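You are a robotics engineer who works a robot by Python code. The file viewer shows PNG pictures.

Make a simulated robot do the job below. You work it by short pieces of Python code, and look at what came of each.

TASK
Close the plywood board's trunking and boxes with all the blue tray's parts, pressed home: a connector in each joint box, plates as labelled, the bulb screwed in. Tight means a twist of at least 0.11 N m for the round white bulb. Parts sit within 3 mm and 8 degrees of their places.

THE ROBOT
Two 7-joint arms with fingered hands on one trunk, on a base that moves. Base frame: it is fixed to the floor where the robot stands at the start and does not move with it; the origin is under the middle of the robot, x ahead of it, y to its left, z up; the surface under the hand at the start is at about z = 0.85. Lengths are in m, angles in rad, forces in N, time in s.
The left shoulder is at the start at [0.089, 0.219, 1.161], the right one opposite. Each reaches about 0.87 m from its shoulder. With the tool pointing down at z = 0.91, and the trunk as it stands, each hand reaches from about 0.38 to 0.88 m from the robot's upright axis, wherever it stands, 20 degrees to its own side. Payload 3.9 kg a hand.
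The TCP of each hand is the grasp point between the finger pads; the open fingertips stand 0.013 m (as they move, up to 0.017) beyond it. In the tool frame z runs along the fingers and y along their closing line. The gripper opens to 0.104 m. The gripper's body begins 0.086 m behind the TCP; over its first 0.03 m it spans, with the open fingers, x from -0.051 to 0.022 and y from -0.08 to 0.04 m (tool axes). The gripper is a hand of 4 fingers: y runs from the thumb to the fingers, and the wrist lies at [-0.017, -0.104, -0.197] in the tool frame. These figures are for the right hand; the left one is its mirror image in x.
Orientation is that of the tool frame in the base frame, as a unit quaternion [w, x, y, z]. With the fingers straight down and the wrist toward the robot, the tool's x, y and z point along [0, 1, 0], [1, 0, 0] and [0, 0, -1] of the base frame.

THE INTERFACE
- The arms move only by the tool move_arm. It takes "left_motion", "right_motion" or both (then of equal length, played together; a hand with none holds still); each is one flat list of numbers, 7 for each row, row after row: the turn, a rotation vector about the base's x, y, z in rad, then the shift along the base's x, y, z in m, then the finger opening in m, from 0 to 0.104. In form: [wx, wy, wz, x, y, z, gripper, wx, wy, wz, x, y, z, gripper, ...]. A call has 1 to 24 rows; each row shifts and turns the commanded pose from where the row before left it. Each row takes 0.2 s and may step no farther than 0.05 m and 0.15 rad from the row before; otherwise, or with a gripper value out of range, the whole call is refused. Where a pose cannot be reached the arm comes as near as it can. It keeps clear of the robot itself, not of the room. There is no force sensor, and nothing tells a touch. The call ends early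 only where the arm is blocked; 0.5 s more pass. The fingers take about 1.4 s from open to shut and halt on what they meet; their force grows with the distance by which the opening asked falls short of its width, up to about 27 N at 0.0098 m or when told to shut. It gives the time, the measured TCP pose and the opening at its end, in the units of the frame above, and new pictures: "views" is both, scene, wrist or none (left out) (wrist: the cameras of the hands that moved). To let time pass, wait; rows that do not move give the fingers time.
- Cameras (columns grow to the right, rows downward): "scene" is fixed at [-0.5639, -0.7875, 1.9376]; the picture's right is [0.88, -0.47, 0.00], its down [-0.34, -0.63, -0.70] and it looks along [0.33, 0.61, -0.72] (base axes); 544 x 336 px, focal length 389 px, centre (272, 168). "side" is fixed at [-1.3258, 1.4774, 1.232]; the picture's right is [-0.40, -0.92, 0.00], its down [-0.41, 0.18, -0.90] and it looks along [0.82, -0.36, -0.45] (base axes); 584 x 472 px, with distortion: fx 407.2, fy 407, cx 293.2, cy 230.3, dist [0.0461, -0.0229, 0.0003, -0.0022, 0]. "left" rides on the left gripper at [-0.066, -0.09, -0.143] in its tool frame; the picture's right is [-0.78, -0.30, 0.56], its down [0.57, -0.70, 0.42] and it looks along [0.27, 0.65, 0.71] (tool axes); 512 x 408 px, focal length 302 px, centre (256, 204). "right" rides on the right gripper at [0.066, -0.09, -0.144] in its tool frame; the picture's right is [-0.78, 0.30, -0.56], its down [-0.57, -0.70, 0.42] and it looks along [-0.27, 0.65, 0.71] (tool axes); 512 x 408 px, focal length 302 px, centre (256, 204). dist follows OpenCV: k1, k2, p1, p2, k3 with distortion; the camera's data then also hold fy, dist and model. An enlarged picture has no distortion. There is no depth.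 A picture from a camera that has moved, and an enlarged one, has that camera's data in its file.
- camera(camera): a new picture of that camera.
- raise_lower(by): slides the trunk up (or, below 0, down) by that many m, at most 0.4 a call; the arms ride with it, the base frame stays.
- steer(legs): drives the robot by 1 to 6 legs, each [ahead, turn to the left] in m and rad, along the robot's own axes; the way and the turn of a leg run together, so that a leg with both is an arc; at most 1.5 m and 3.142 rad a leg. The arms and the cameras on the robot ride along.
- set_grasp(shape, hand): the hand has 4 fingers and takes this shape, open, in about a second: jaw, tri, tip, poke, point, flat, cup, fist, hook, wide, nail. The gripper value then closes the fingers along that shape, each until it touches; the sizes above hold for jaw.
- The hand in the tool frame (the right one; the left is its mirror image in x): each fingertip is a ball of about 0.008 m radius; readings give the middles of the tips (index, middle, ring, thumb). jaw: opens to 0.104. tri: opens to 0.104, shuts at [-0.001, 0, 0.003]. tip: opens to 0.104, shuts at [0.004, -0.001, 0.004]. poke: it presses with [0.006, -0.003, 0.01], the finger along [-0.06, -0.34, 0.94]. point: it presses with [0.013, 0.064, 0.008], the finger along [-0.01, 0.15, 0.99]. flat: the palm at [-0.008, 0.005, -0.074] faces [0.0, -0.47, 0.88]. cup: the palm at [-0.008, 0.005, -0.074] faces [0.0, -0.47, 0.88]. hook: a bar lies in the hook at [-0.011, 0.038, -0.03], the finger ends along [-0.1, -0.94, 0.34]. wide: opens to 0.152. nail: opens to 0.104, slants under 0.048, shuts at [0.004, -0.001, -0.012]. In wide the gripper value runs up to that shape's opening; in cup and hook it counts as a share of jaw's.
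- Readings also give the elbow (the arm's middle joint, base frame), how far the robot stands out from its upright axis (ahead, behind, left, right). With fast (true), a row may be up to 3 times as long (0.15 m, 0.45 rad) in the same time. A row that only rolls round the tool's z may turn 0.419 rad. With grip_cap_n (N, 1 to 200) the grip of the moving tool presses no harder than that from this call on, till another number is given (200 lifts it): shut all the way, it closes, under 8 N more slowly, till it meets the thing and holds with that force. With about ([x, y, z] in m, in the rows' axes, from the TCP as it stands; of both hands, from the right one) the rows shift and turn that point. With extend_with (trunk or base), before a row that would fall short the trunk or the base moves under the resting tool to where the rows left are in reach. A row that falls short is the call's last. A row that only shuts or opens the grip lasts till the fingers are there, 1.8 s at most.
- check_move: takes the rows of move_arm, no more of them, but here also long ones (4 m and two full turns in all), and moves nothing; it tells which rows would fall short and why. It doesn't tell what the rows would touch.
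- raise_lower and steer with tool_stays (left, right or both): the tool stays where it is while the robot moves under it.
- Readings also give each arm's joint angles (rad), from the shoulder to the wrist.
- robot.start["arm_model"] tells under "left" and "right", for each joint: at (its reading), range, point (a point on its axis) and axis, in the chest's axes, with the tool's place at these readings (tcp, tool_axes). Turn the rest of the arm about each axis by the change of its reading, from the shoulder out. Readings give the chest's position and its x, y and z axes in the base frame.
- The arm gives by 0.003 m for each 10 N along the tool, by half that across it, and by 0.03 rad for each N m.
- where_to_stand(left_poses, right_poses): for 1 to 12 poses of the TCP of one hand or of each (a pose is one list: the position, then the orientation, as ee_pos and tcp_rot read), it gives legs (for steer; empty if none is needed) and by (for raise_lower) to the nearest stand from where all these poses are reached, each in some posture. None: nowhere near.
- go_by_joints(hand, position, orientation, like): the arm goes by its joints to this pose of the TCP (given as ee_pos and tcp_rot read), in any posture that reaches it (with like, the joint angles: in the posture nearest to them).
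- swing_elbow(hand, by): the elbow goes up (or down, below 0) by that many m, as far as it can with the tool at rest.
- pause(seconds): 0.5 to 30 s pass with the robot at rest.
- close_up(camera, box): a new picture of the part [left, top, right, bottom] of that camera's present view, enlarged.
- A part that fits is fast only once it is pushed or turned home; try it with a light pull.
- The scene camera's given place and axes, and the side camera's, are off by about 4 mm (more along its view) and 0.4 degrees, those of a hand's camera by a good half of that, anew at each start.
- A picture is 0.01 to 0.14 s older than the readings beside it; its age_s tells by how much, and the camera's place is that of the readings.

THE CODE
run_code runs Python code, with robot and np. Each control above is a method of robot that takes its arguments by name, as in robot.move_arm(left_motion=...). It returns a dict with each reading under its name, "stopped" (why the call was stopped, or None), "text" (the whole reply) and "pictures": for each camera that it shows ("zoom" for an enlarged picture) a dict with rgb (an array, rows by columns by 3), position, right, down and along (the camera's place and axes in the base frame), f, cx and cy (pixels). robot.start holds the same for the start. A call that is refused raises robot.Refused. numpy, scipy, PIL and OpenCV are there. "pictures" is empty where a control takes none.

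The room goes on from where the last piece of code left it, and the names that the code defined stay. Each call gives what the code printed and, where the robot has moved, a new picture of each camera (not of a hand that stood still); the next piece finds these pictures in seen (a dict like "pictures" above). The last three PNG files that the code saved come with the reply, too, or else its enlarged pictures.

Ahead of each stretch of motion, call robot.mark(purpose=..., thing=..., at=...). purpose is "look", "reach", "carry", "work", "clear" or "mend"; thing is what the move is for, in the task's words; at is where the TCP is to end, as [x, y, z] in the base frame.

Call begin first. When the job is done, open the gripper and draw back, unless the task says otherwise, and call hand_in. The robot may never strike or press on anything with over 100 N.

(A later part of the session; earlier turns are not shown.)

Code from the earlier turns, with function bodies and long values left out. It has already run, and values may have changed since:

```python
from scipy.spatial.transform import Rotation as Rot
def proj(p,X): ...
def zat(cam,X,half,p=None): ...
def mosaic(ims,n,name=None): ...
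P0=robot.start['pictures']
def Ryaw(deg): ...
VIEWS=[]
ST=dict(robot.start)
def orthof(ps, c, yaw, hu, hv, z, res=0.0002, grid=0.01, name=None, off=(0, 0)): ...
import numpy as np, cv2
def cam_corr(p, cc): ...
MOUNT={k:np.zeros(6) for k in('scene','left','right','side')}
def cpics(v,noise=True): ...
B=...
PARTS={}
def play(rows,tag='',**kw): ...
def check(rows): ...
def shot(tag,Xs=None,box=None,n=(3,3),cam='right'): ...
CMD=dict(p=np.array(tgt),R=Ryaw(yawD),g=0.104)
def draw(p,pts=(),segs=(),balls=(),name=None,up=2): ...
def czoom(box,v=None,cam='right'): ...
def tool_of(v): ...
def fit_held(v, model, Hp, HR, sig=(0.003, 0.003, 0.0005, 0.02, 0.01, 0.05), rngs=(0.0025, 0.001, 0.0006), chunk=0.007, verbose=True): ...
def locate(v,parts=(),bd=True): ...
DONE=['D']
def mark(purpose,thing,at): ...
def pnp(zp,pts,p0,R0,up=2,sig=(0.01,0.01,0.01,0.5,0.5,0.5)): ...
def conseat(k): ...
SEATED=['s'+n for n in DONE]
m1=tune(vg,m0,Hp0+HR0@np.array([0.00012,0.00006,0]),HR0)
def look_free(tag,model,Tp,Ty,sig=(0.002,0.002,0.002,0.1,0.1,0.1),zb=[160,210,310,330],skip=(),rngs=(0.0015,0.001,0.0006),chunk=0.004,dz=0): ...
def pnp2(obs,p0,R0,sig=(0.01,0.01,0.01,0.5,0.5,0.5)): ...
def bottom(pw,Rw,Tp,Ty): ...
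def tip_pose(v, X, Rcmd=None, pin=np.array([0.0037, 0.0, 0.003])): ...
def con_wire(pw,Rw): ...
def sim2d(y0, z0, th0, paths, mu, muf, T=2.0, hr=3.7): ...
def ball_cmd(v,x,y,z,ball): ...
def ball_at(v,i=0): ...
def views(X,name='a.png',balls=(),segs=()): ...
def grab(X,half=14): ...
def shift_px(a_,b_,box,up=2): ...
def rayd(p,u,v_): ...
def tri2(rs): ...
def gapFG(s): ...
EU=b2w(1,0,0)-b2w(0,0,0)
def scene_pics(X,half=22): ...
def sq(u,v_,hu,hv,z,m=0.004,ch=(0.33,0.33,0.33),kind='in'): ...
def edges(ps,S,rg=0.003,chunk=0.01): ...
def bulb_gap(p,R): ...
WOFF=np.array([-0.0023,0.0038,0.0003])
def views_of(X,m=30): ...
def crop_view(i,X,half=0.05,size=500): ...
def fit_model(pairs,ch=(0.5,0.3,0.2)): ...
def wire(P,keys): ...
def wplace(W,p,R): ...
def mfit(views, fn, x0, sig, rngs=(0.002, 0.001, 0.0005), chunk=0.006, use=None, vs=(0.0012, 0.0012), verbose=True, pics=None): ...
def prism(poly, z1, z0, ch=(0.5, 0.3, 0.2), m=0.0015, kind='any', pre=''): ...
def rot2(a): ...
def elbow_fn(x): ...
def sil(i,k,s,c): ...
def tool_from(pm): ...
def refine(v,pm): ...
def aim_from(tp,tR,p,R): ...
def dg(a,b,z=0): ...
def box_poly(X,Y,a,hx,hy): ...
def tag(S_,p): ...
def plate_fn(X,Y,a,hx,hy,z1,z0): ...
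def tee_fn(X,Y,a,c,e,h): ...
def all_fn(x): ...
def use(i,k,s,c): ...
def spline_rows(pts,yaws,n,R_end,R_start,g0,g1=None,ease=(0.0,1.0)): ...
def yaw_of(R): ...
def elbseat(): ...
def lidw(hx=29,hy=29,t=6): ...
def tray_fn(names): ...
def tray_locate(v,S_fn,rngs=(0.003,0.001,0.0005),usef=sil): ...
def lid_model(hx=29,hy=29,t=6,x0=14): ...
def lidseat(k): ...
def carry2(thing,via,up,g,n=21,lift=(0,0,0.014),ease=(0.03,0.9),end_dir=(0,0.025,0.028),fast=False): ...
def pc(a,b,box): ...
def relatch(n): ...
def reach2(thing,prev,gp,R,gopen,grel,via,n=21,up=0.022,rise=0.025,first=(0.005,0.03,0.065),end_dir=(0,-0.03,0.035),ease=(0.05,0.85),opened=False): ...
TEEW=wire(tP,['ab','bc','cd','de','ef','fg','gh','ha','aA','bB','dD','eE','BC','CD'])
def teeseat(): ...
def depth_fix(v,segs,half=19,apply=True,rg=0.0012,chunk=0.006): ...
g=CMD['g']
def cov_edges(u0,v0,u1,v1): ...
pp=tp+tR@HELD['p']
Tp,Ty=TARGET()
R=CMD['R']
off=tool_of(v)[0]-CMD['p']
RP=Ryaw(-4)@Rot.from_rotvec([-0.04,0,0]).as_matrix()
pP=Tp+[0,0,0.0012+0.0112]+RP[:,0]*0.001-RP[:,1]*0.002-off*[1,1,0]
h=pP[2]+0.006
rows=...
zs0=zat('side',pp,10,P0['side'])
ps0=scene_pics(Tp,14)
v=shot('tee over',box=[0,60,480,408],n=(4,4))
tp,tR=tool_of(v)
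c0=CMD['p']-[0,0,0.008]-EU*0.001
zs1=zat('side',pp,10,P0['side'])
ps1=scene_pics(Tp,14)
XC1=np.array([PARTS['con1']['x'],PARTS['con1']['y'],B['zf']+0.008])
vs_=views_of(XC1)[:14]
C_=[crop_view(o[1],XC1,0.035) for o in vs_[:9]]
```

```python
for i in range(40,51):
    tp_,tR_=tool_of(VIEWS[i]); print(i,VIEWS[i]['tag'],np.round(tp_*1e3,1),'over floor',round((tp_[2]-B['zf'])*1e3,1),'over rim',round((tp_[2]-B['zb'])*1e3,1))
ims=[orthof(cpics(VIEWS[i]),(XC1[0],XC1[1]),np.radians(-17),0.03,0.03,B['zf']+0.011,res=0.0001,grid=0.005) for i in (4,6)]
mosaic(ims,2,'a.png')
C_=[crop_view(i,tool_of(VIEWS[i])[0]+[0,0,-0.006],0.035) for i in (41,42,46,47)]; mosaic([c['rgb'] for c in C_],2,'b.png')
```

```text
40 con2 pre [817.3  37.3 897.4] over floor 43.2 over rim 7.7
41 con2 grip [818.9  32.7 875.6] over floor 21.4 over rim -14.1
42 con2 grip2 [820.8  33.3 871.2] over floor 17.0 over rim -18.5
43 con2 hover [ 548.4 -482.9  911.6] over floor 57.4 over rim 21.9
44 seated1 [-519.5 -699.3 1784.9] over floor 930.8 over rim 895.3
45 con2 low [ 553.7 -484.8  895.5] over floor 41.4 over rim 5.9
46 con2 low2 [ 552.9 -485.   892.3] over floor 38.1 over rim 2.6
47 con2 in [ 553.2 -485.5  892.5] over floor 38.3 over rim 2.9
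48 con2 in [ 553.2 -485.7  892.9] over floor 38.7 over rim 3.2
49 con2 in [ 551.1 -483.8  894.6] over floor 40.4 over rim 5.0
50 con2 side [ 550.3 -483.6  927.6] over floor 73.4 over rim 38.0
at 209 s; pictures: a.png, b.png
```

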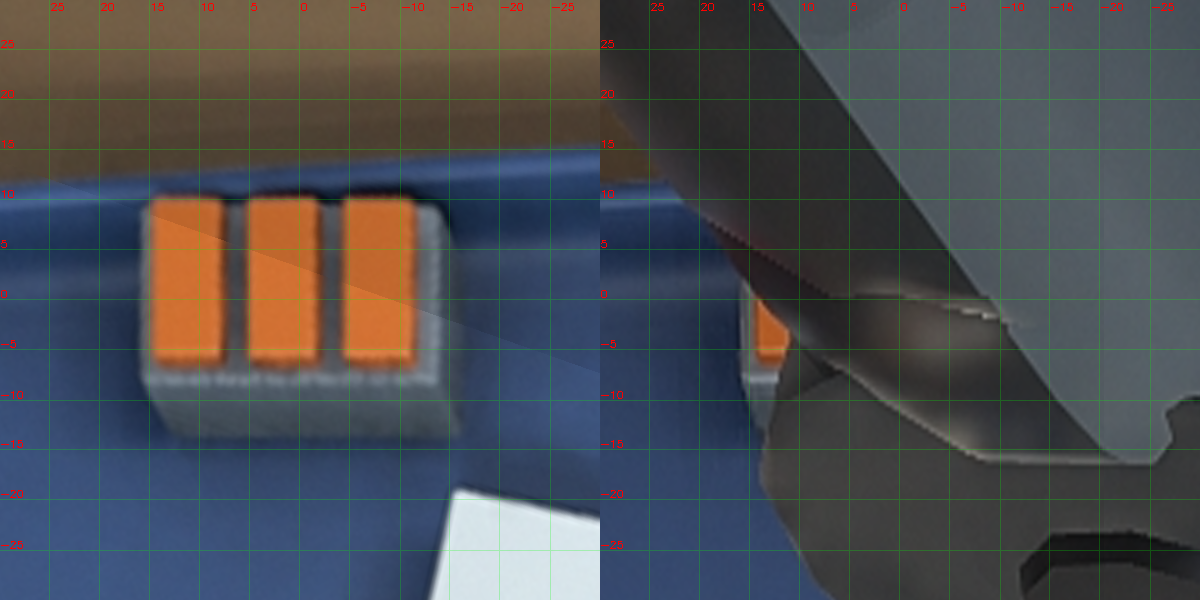

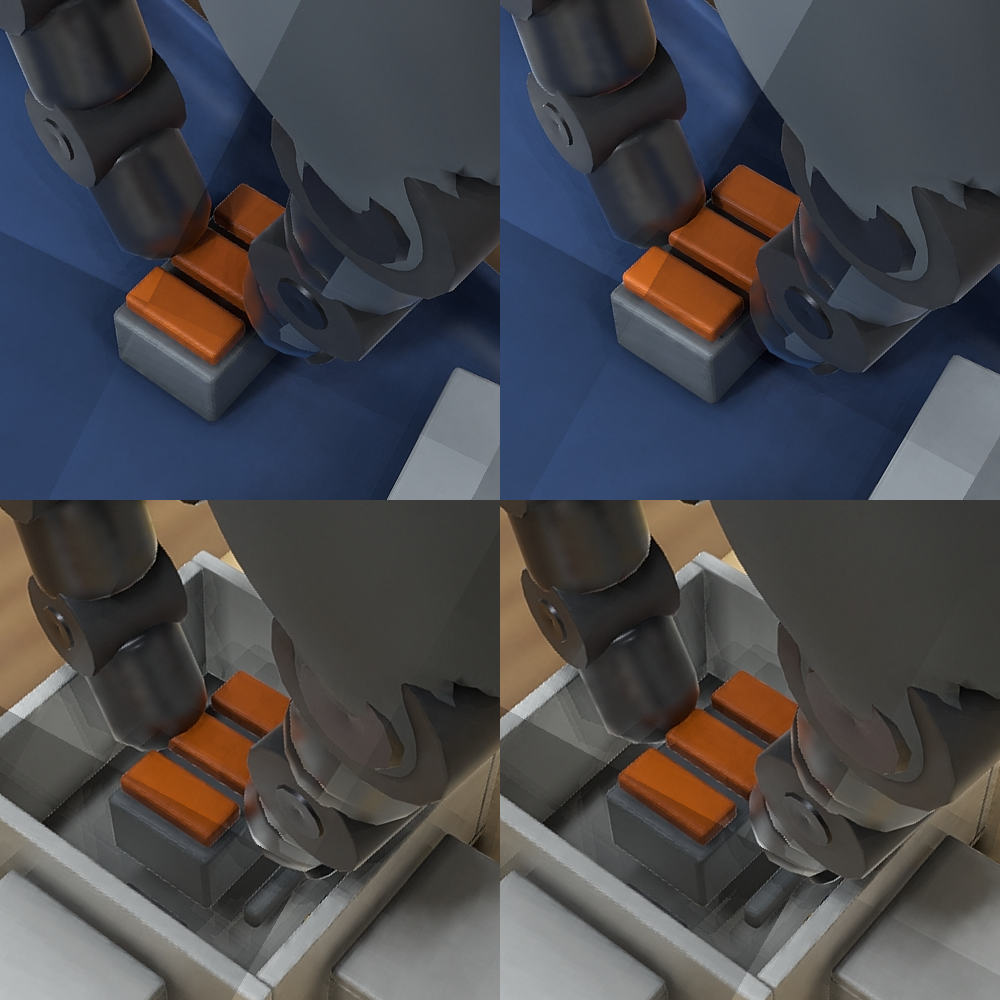

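```python
yc=-17.0; RC=Ryaw(yc); RCt=RC@Rot.from_rotvec([-0.04,0,0]).as_matrix()
C1=np.array([XC1[0],XC1[1],B['zf']+0.0145])+RC[:,0]*0.001+RC[:,1]*0.0005
gopen=0.021
g0=C1+RC[:,0]*0.0014+RC[:,1]*(0.0145-0.0178); g0[2]=B['zf']+0.0258
mark('clear','tee fitting',CMD['p']+[0,0,0.045])
a=CMD['p'].copy(); Ra=CMD['R'].copy(); pre=g0+[0,0,0.014]-WOFF; a1=a+[0,0,0.03]
rows=[(a+[0,0,0.012],Ra,0.012),(a1,Ra,0.012)]+spline_rows([a1,a+[0.012,0.02,0.07],[0.67,-0.17,0.965],[0.78,0.0,0.95],pre+[-0.018,-0.02,0.028],pre+[-0.002,-0.002,0.011]],(yaw_of(Ra),yc),15,RCt,Ra,0.012,gopen)+[(pre,RCt,gopen)]
t=check(rows+[(g0-[0,0,0.008],RCt,gopen)]); print(t); assert 'short' not in t
mark('reach','connector',g0); play(rows,'pre'); print(ST['right_fingertips'])
v=shot('con1 pre',box=[0,60,480,408],n=(4,4))
draw(czoom([170,190,310,330],v),segs=con_wire(C1+[0,0,0.0003],RC),name='a.png')
ps2=scene_pics(Tp,14); draw(ps2[0],segs=wplace(TEEW,Tp,Ryaw(Ty))[:8],name='c.png')
print(pc(ps1[0],ps2[0],(270,280,380,420)),pc(ps1[0],ps2[0],(760,520,870,610)))
```

```text
step 0.0362 turn 0.015
every row is in reach
right fingertips at the last pose, as now bent (base frame): [[0.859, 0.114, 0.87], [0.854, 0.096, 0.87], [0.826, 0.084, 0.927], [0.832, 0.114, 0.871]]
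pre t=213.4 tcp [843.7 106.1 895.8] err mm [-5.6  2.7  2.1] mrad [-0. -3. -1.] gap 20.8 cz 1.342 q [ 0.61  0.42  0.12  0.69 -0.3  -1.    1.14] 
[[0.0081, 0.0185, 0.0033], [-0.0109, 0.0182, 0.0038], [-0.0292, -0.0071, -0.0539], [-0.0005, -0.0191, 0.0032]]
(array([ 0.7, -0.8]), 0.57) (array([1.2, 0.6]), 0.6)
at 213 s; pictures: scene, right, left, side, a.png, c.png
```

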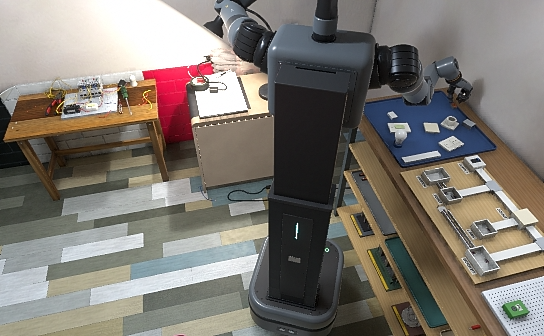

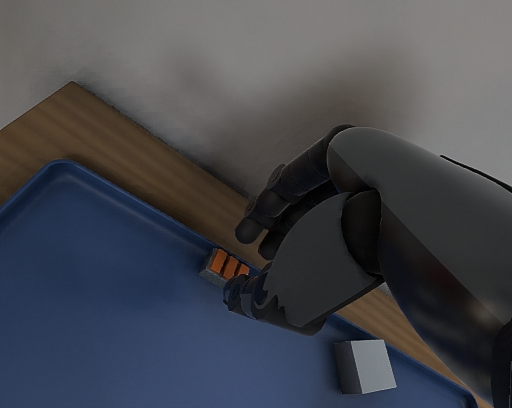

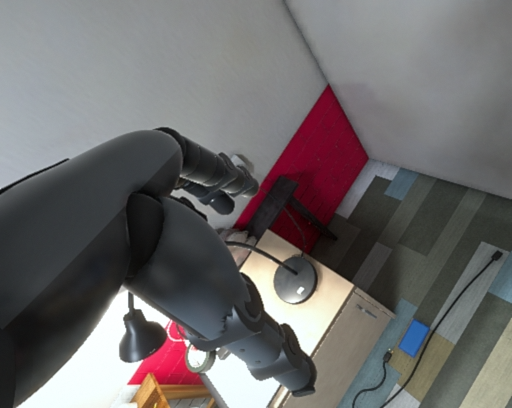

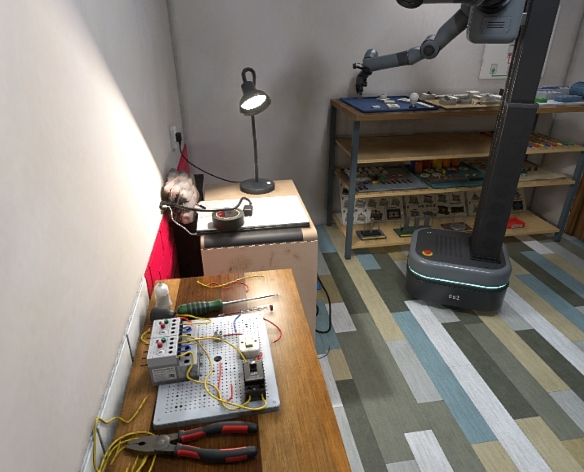

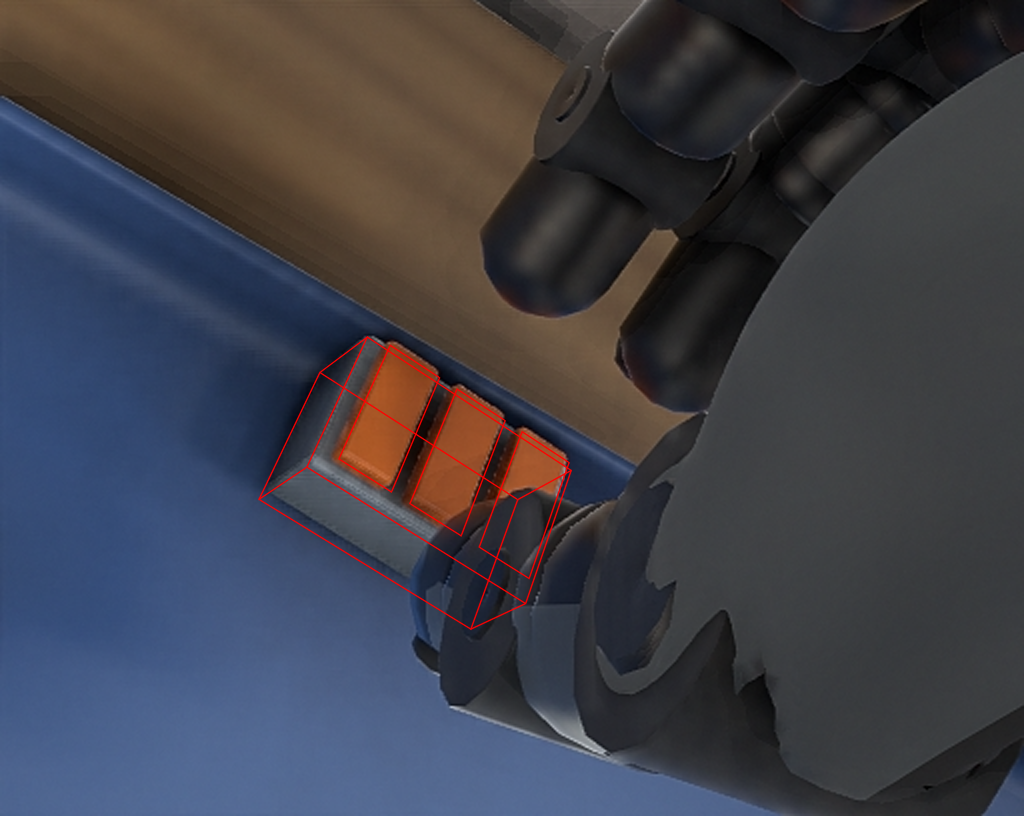

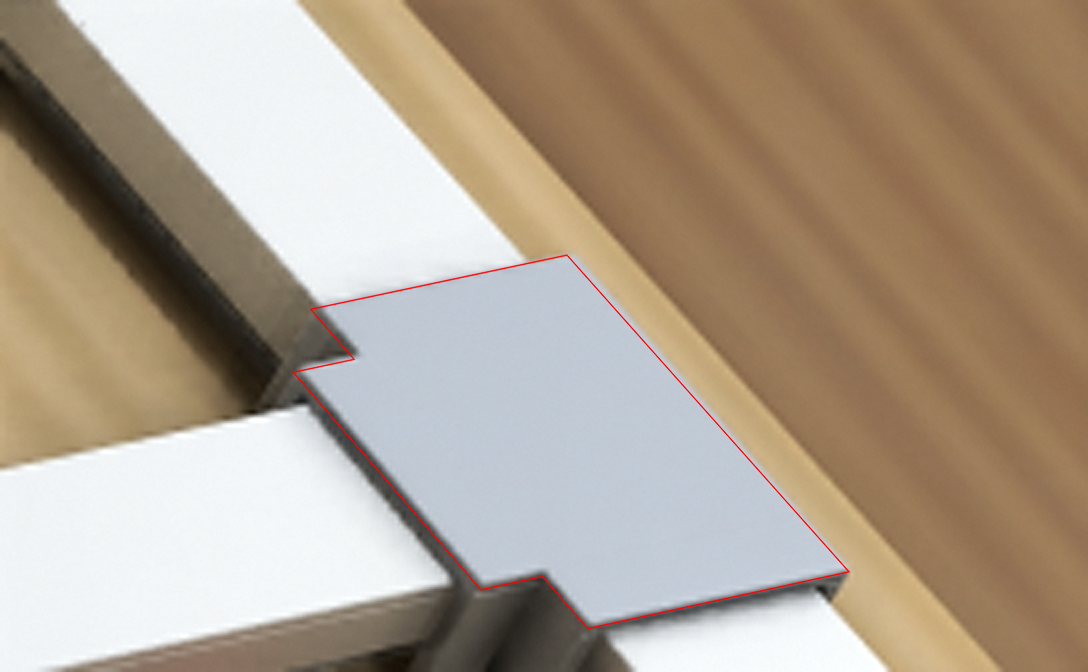

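```python
tp,tR=tool_of(v); CZ=C1.copy(); CZ[2]=B['zf']+0.015
Hp,HR=fit_held(v,m1,tR.T@(CZ-tp),tR.T@RC,sig=(0.003,0.003,0.0012,0.003,0.003,0.05),rngs=(0.001,0.0005),chunk=0.004)
pc1=tp+tR@Hp; Rc1=tR@HR; print(np.round(pc1*1e3,1),np.round(CZ*1e3,1),yaw_of(Rc1),'tool-cmd',np.round((tp-CMD['p'])*1e3,1))
zs=cam_corr(zat('side',C1+[0,0,0.01],8,P0['side']),[MOUNT['side']])
cw=con_wire(pc1,Rc1); tipw=[tp+tR@np.array(t_) for t_ in np.array(ST['right_fingertips'])[[0,1,3]]]
draw(zs,segs=cw[:12],name='b.png'); print(np.round(proj(zs,np.array(tipw))*2), 2*zs['f']/np.linalg.norm(C1-zs['position'])/1e3)
print(np.round(proj(zs,np.array([pc1+Rc1@np.array(q)*1e-3 for q in [(15,-9,3),(-15,-9,3),(15,-9,15),(-15,-9,15)]]))*2))
```

```text
held: pos [-0.04  3.9  25.85] rot deg [ 2.42 -0.06 -0.16] n [0 0 1 2 1 2 1 1 4 1] med 0.05 sd [0.2 0.3 0.5 3.  2.8 8.4]
[850.4 105.2 869.6] [849.7 104.9 869.2] -16.869020219997118 tool-cmd [-3.7  3.2  1.6]
[[547. 430.]
 [646. 432.]
 [642. 466.]] 4.958479182908431
[[532. 593.]
 [687. 590.]
 [528. 659.]
 [683. 656.]]
at 213 s; pictures: b.png
```

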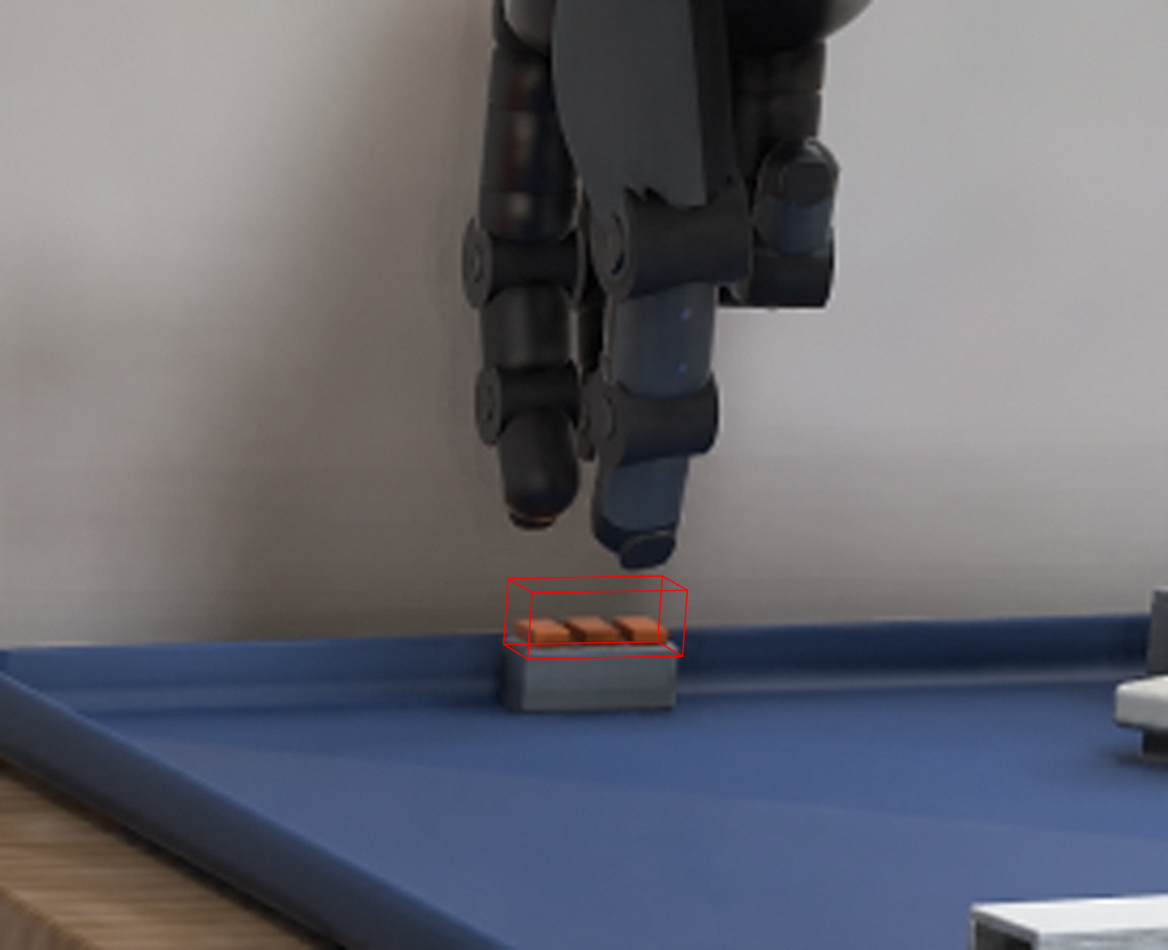

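```python
C1=pc1-[0,0,0.0005]; RC=Ryaw(yaw_of(Rc1)); RCt=RC@Rot.from_rotvec([-0.04,0,0]).as_matrix()
g0=C1+RC[:,0]*0.0012+RC[:,1]*(0.0148-0.0184); g0[2]=C1[2]+0.0094
p,R=aim_from(tp,tR,g0,RCt); print((p-CMD['p'])*1e3)
play([(p+[0,0,0.007],R,gopen),(p,R,gopen)],'down')
v=shot('con1 down',box=[130,130,380,377],n=(2,2)); tp,tR=tool_of(v)
Hp,HR=fit_held(v,m1,tR.T@(pc1-tp),tR.T@RC,sig=(0.003,0.003,0.0015,0.003,0.003,0.02),rngs=(0.0015,0.001,0.0005),chunk=0.004)
zs=cam_corr(zat('side',C1+[0,0,0.01],8,P0['side']),[MOUNT['side']]); draw(zs,name='b.png')
draw(czoom([170,190,310,330],v),segs=con_wire(tp+tR@Hp,tR@HR),name='a.png')
```

```text
[  1.68319785   0.73948367 -16.75936254]
down t=214.3 tcp [845.8 106.4 878.5] err mm [-5.2  2.2  1.6] mrad [ 5.  2. -1.] gap 20.8 cz 1.342 q [ 0.65  0.43  0.1   0.56 -0.3  -0.92  1.17] 
held: pos [-1.31  3.91  9.02] rot deg [ 1.9  -0.03  0.08] n [1 1 0 0 1 0 1 1 3] med 0.04 sd [0.2 0.4 0.6 3.  3.  7.1]
at 214 s; pictures: scene, right, side, b.png, a.png
```

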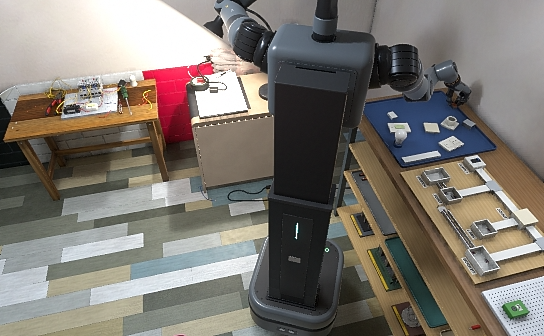

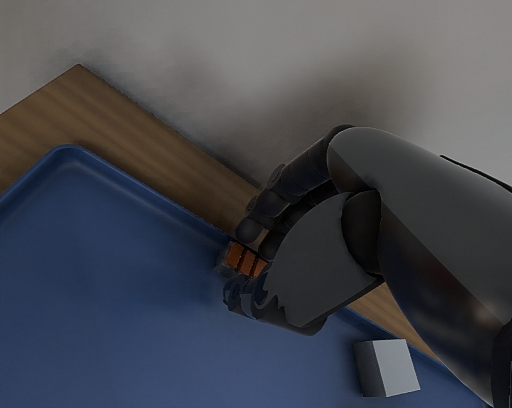

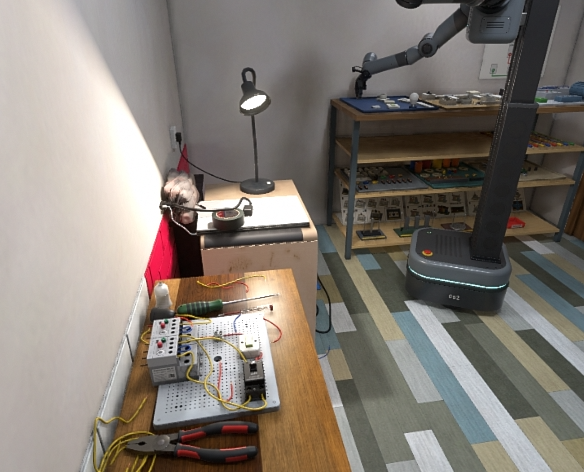

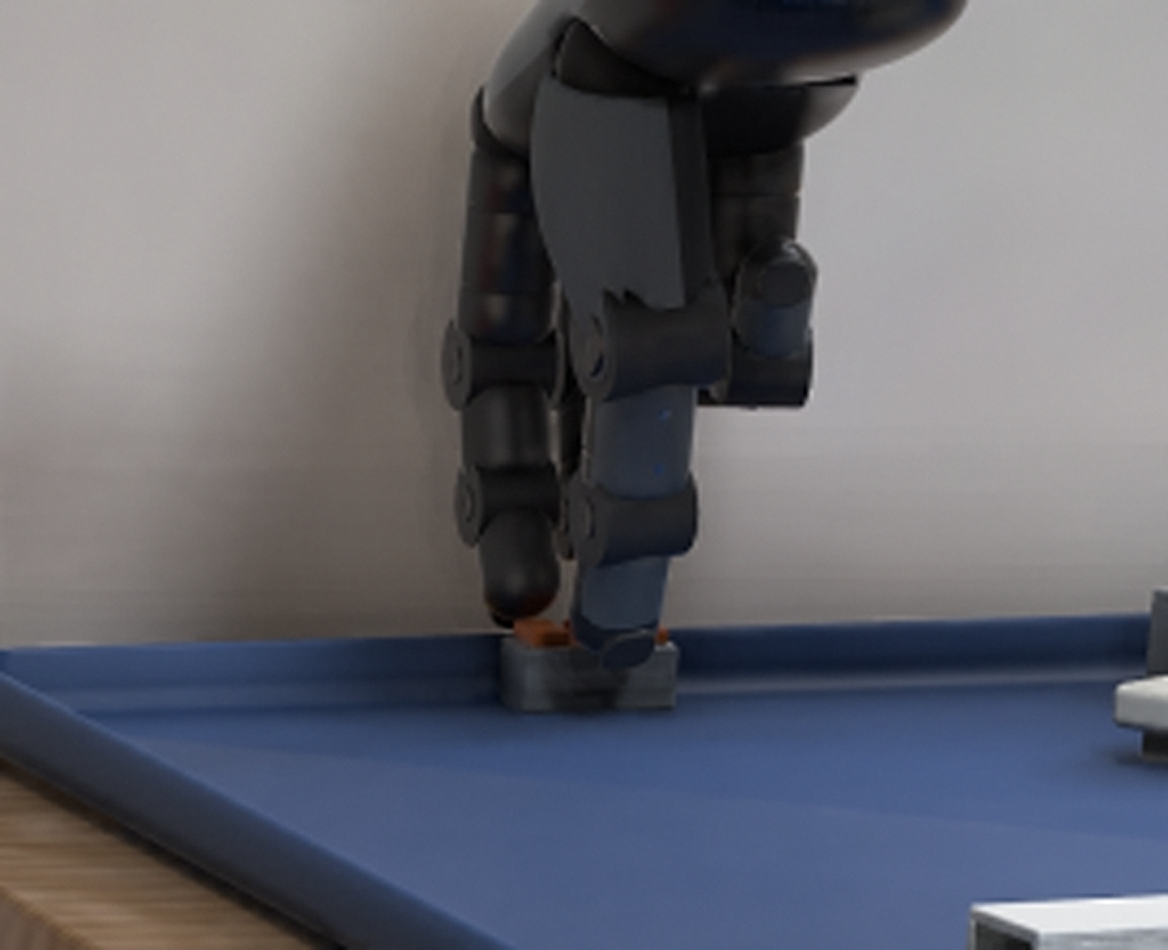

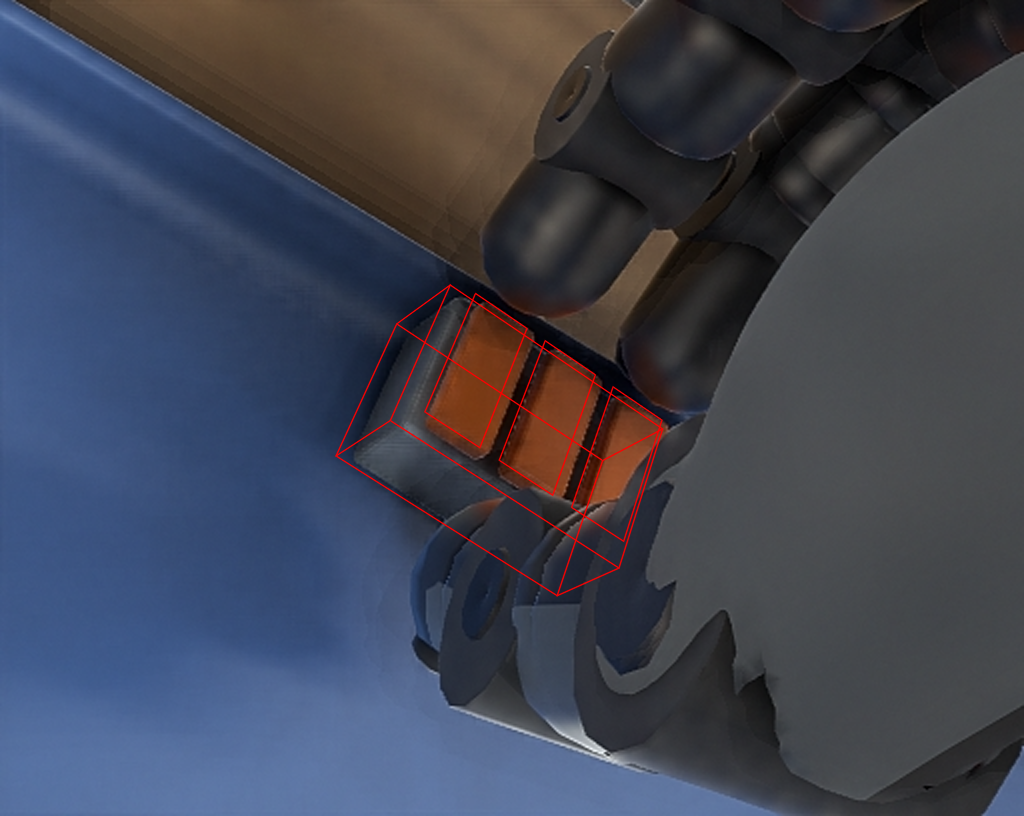

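```python
c0=CMD['p']-RC[:,0]*0.001; Y=RC[:,1]; R=CMD['R']
rows=[(c0-Y*y*1e-3-[0,0,z*1e-3],R,gopen) for y,z in ((1.5,0),(5.5,0),(9.5,0.5),(13,2.5),(15.5,4.9))]
play(rows,'drag')
v=shot('con1 drag',box=[130,130,380,377],n=(2,2)); tp,tR=tool_of(v)
def bright(z,gam=0.6): return dict(z,rgb=(np.clip((z['rgb']/255.)**gam,0,1)*255).astype(np.uint8))
zs=cam_corr(zat('side',C1+[0,0,0.01],8,P0['side']),[MOUNT['side']]); draw(zs,name='b.png')
Hp=np.array([-0.0013,0.0025,0.004]); HR=Rot.from_rotvec([0.04,0,0]).as_matrix()
zh=czoom([190,205,300,315],v); draw(bright(zh),segs=con_wire(tp+tR@Hp,tR@HR),name='a.png')
```

```text
drag t=215.8 tcp [834.  109.7 878.6] err mm [-1.8  2.   6.6] mrad [-2. -8. -3.] gap 22.2 cz 1.343 q [ 0.6   0.4   0.11  0.67 -0.33 -0.97  1.18]
at 216 s; pictures: scene, right, side, b.png, a.png
```

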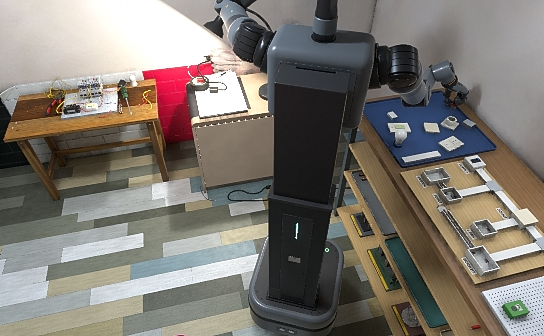

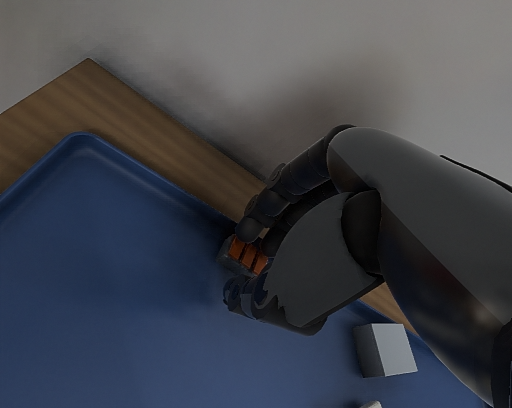

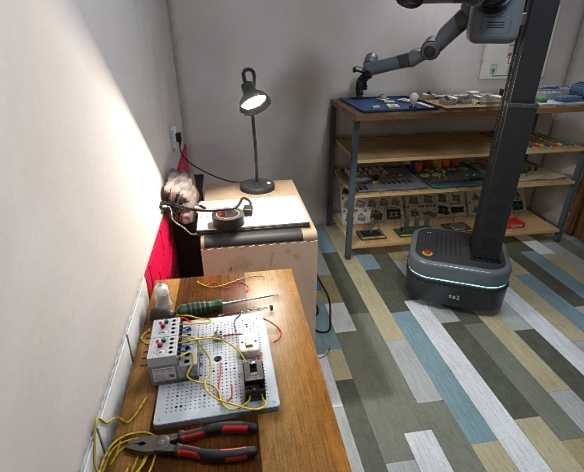

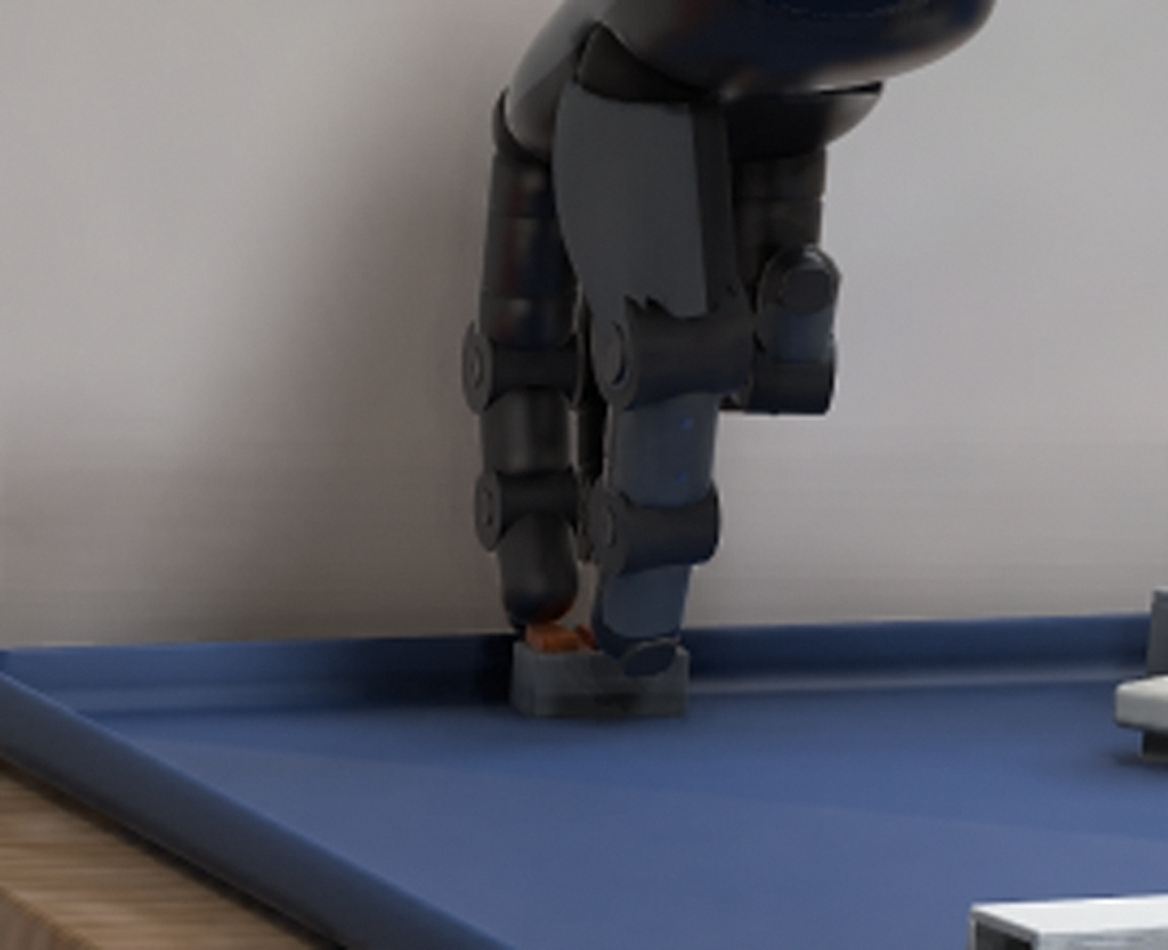

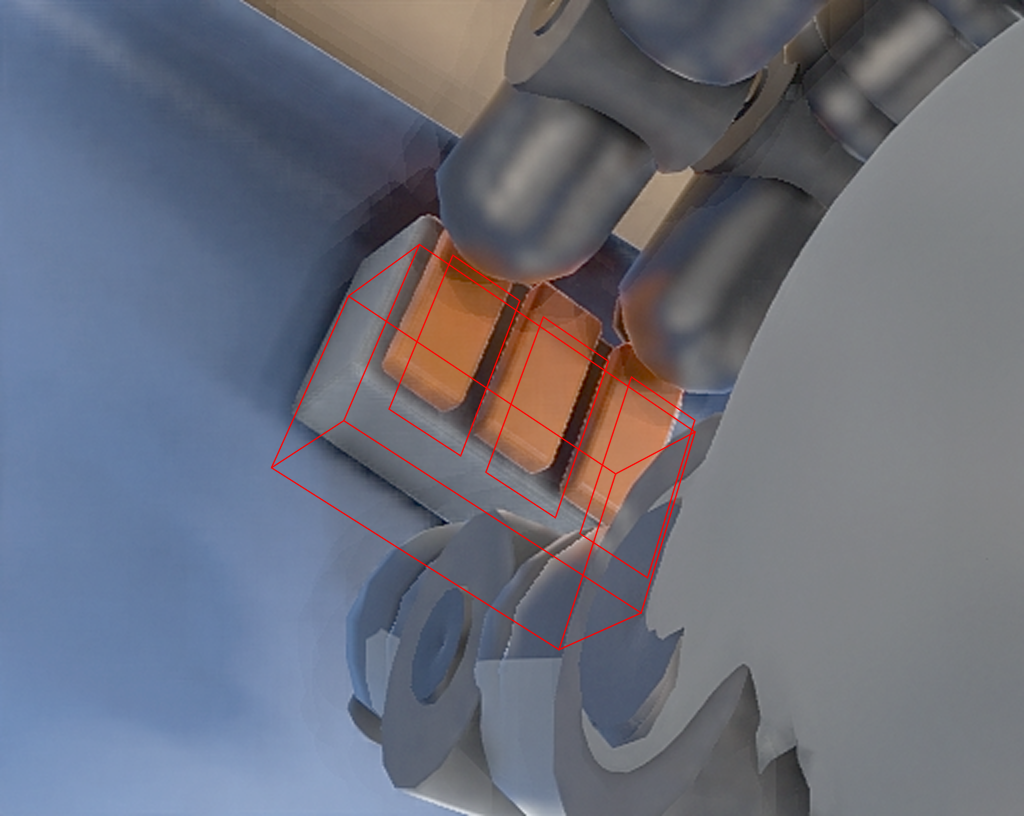

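```python
c0=CMD['p'].copy()
play([(c0+[0,0,0.0035]-Y*0.001,R,gopen),(c0+[0,0,0.004]-Y*0.005,R,gopen),(c0+[0,0,0.004]-Y*0.009,R,gopen)],'drag')
v=shot('con1 drag2',box=[130,130,380,377],n=(2,2)); tp,tR=tool_of(v); print('tool-cmd',np.round((tp-CMD['p'])*1e3,1))
zh=czoom([190,205,300,315],v); draw(bright(zh),name='a.png')
zs=cam_corr(zat('side',C1+[0,0,0.01],8,P0['side']),[MOUNT['side']]); draw(zs,name='b.png')
print(np.round(RC.T@(tp-C1)*1e3,1))
```

```text
drag t=216.8 tcp [824.  114.4 878.3] err mm [-3.2  4.1  2.3] mrad [ 2. -0. -1.] gap 20.6 cz 1.342 q [ 0.56  0.38  0.12  0.74 -0.33 -1.01  1.17] 
tool-cmd [-2.7  4.9  1.7]
[  2.1 -27.6  -8.6]
at 217 s; pictures: scene, right, side, a.png, b.png
```

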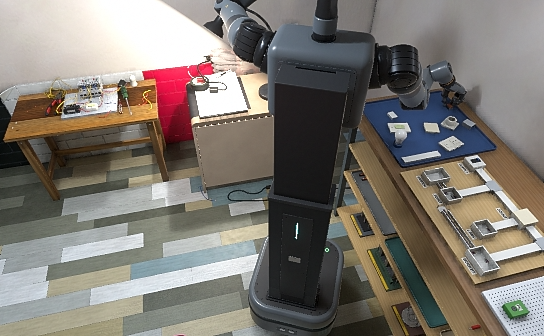

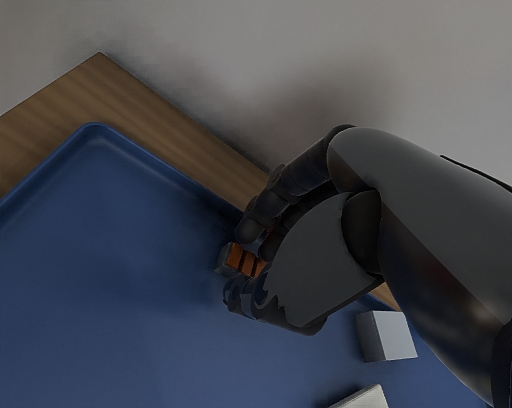

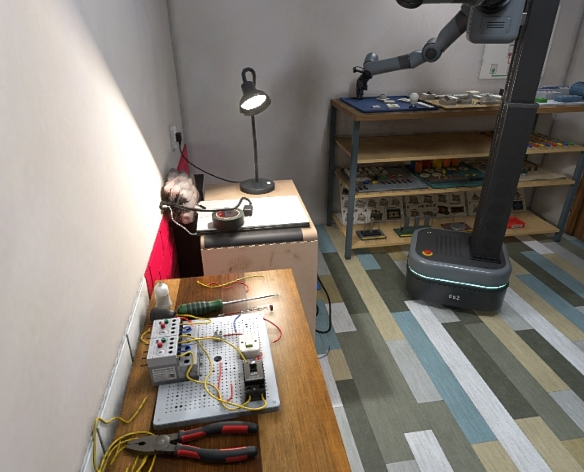

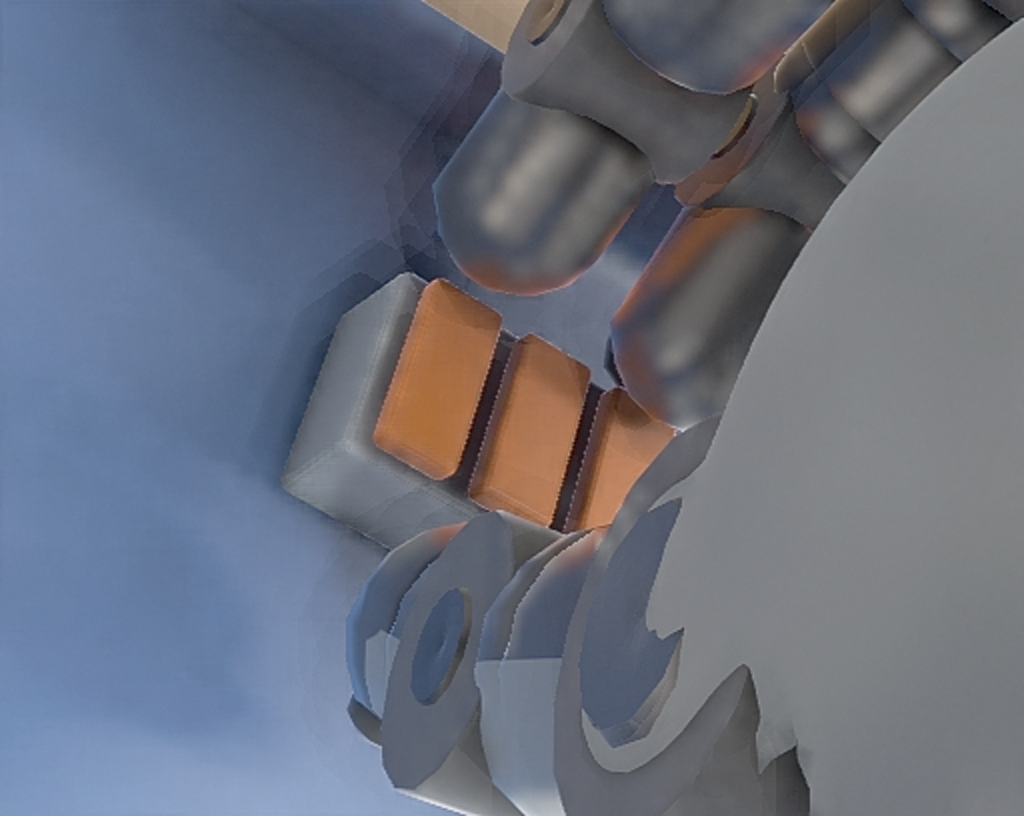

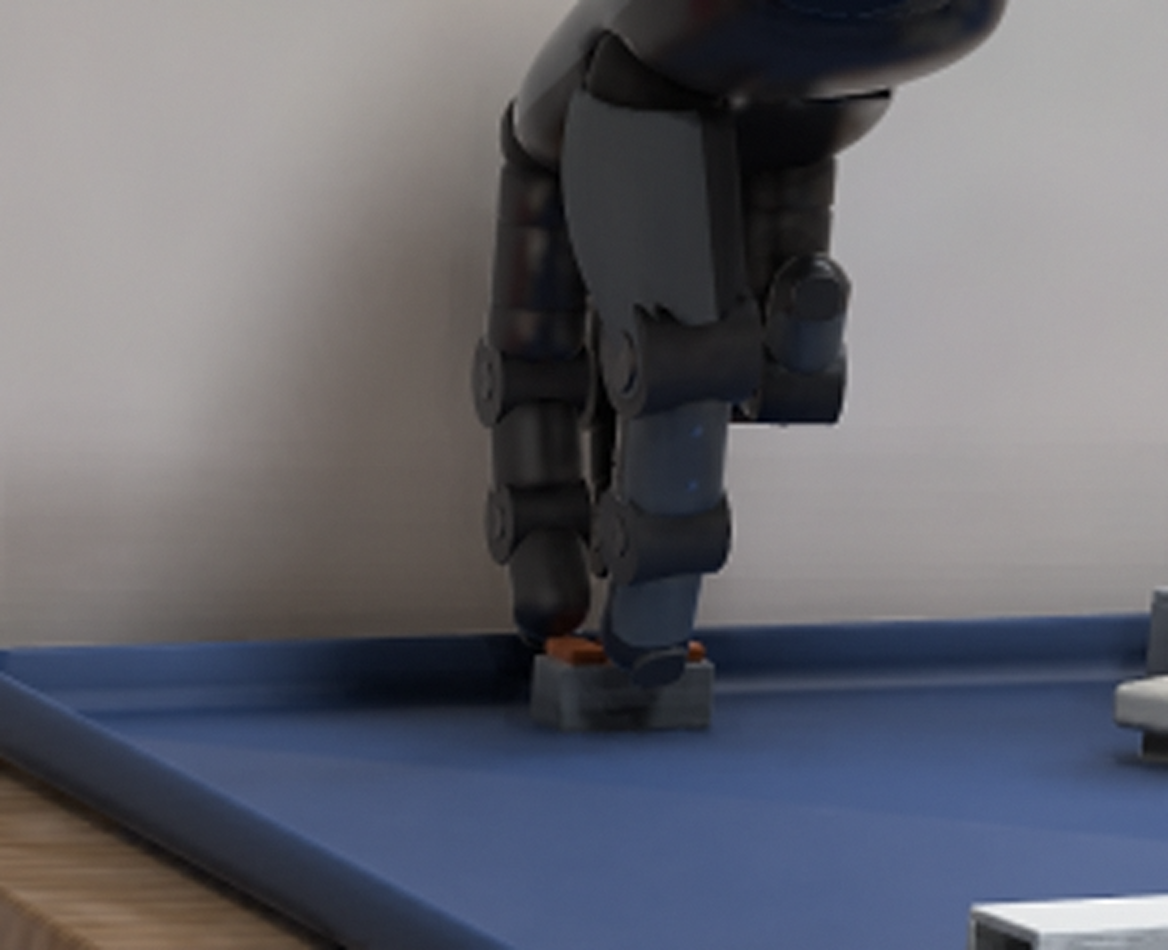

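```python
pts=[((14.8,-8.8,14.8),(283,485)),((14.8,8.8,3.2),(408,270)),((14.8,8.8,14.8),(342,315)),((12.8,7.6,0.7),(433,279)),((6.2,7.6,0.7),(502,315)),((-3.3,7.6,0.7),(591,368)),((12.8,-7.6,3),(375,440)),((3.3,-7.6,3),(470,497))]
pe,Re,ye=pnp(zh,pts,tp+tR@np.array([-0.002,0.0035,0.0085]),Ryaw(-14),sig=(0.01,0.01,0.0007,0.004,0.004,0.5))
Hp,HR=fit_held(v,m1,tR.T@(pe-tp),tR.T@Re,sig=(0.002,0.002,0.0007,0.003,0.003,0.05),rngs=(0.0008,0.0005),chunk=0.004)
draw(bright(zh),segs=con_wire(tp+tR@Hp,tR@HR),name='a.png'); print(np.round((tp+tR@Hp)*1e3,1),yaw_of(tR@HR),ST['right_fingertips'])
```

```text
pnp [828.4 110.6 869.1] yaw -12.6 x axis z -0.001 y axis z -0.000 res px [-3  3  0 -3 -1  0  5  0  0  1 -1  0 -1  2  0 -2]
held: pos [-2.96  4.21  8.59] rot deg [ 2.15  0.05 -3.32] n [0 0 2 1 0 3 0 2 4 2] med 0.05 sd [0.2 0.3 0.5 3.  2.8 8.6]
[828.  111.  869.3] -13.616588493311868 [[0.0085, 0.0183, 0.004], [-0.0109, 0.0156, 0.0035], [-0.0292, -0.0071, -0.0539], [-0.0005, -0.0191, 0.0032]]
at 217 s; pictures: a.png
```

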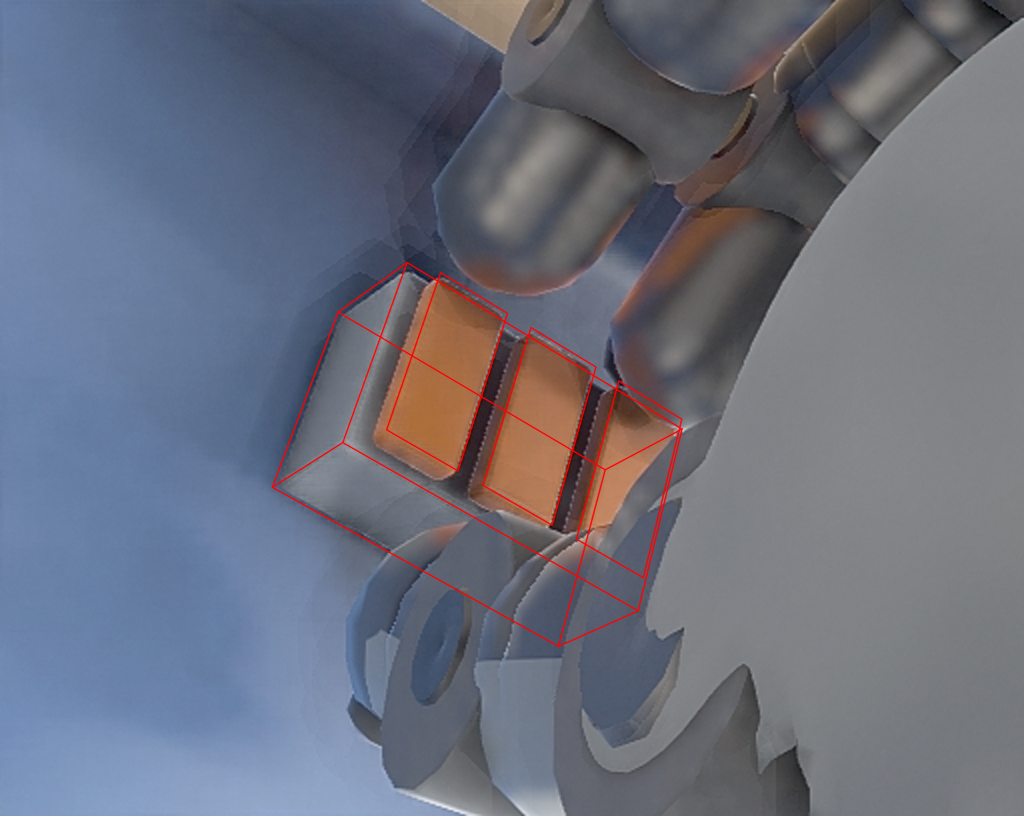

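```python
pc1=tp+tR@Hp; RC=Ryaw(yaw_of(tR@HR)); RCt=RC@Rot.from_rotvec([-0.04,0,0]).as_matrix()
gp=pc1+RC[:,0]*0.0013+RC[:,1]*0.0006+[0,0,0.0038]
p,R=aim_from(tp,tR,gp,RCt); print((p-CMD['p'])*1e3)
c0=CMD['p']
play([(np.r_[(c0*0.2+p*0.8)[:2],c0[2]],R,0.022),(p+[0,0,0.002],R,0.022),(p,R,0.022),(p,R,0.0)],'grip',grip_cap_n=3); print(ST['right_fingertips'])
v=shot('con1 grip',box=[130,130,380,377],n=(3,3)); tp,tR=tool_of(v); print('tool-cmd',np.round((tp-CMD['p'])*1e3,1))
Hp,HR=fit_held(v,m1,np.array([-0.0013,-0.0003,0.0038]),Rot.from_rotvec([0.04,0,0]).as_matrix(),sig=(0.002,0.002,0.0007,0.003,0.003,0.05),rngs=(0.0015,0.0008,0.0005),chunk=0.004)
zh=czoom([190,205,300,315],v); draw(bright(zh),segs=con_wire(tp+tR@Hp,tR@HR),name='a.png')
zs=cam_corr(zat('side',C1+[0,0,0.01],8,P0['side']),[MOUNT['side']]); draw(bright(zs,0.7),name='b.png')
```

```text
[ 4.36129875 -3.02555755 -4.62368987]
grip t=218.7 tcp [828.8 110.2 872.6] err mm [-2.8  2.9  1.2] mrad [-1.  6.  2.] gap 15.4 cz 1.342 q [ 0.56  0.39  0.12  0.73 -0.3  -0.95  1.11] 
[[0.0082, 0.0155, 0.0037], [-0.0106, 0.0143, 0.0043], [-0.0289, -0.0074, -0.0574], [0.0, -0.0154, 0.0023]]
tool-cmd [-2.5  5.3  1.5]
held: pos [-0.5  -0.6   2.58] rot deg [2.29 0.2  4.35] n [1 1 3 2 0 2 0 0 4] med 0.07 sd [0.2 0.3 0.5 3.  2.7 7. ]
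at 219 s; pictures: scene, right, side, a.png, b.png
```

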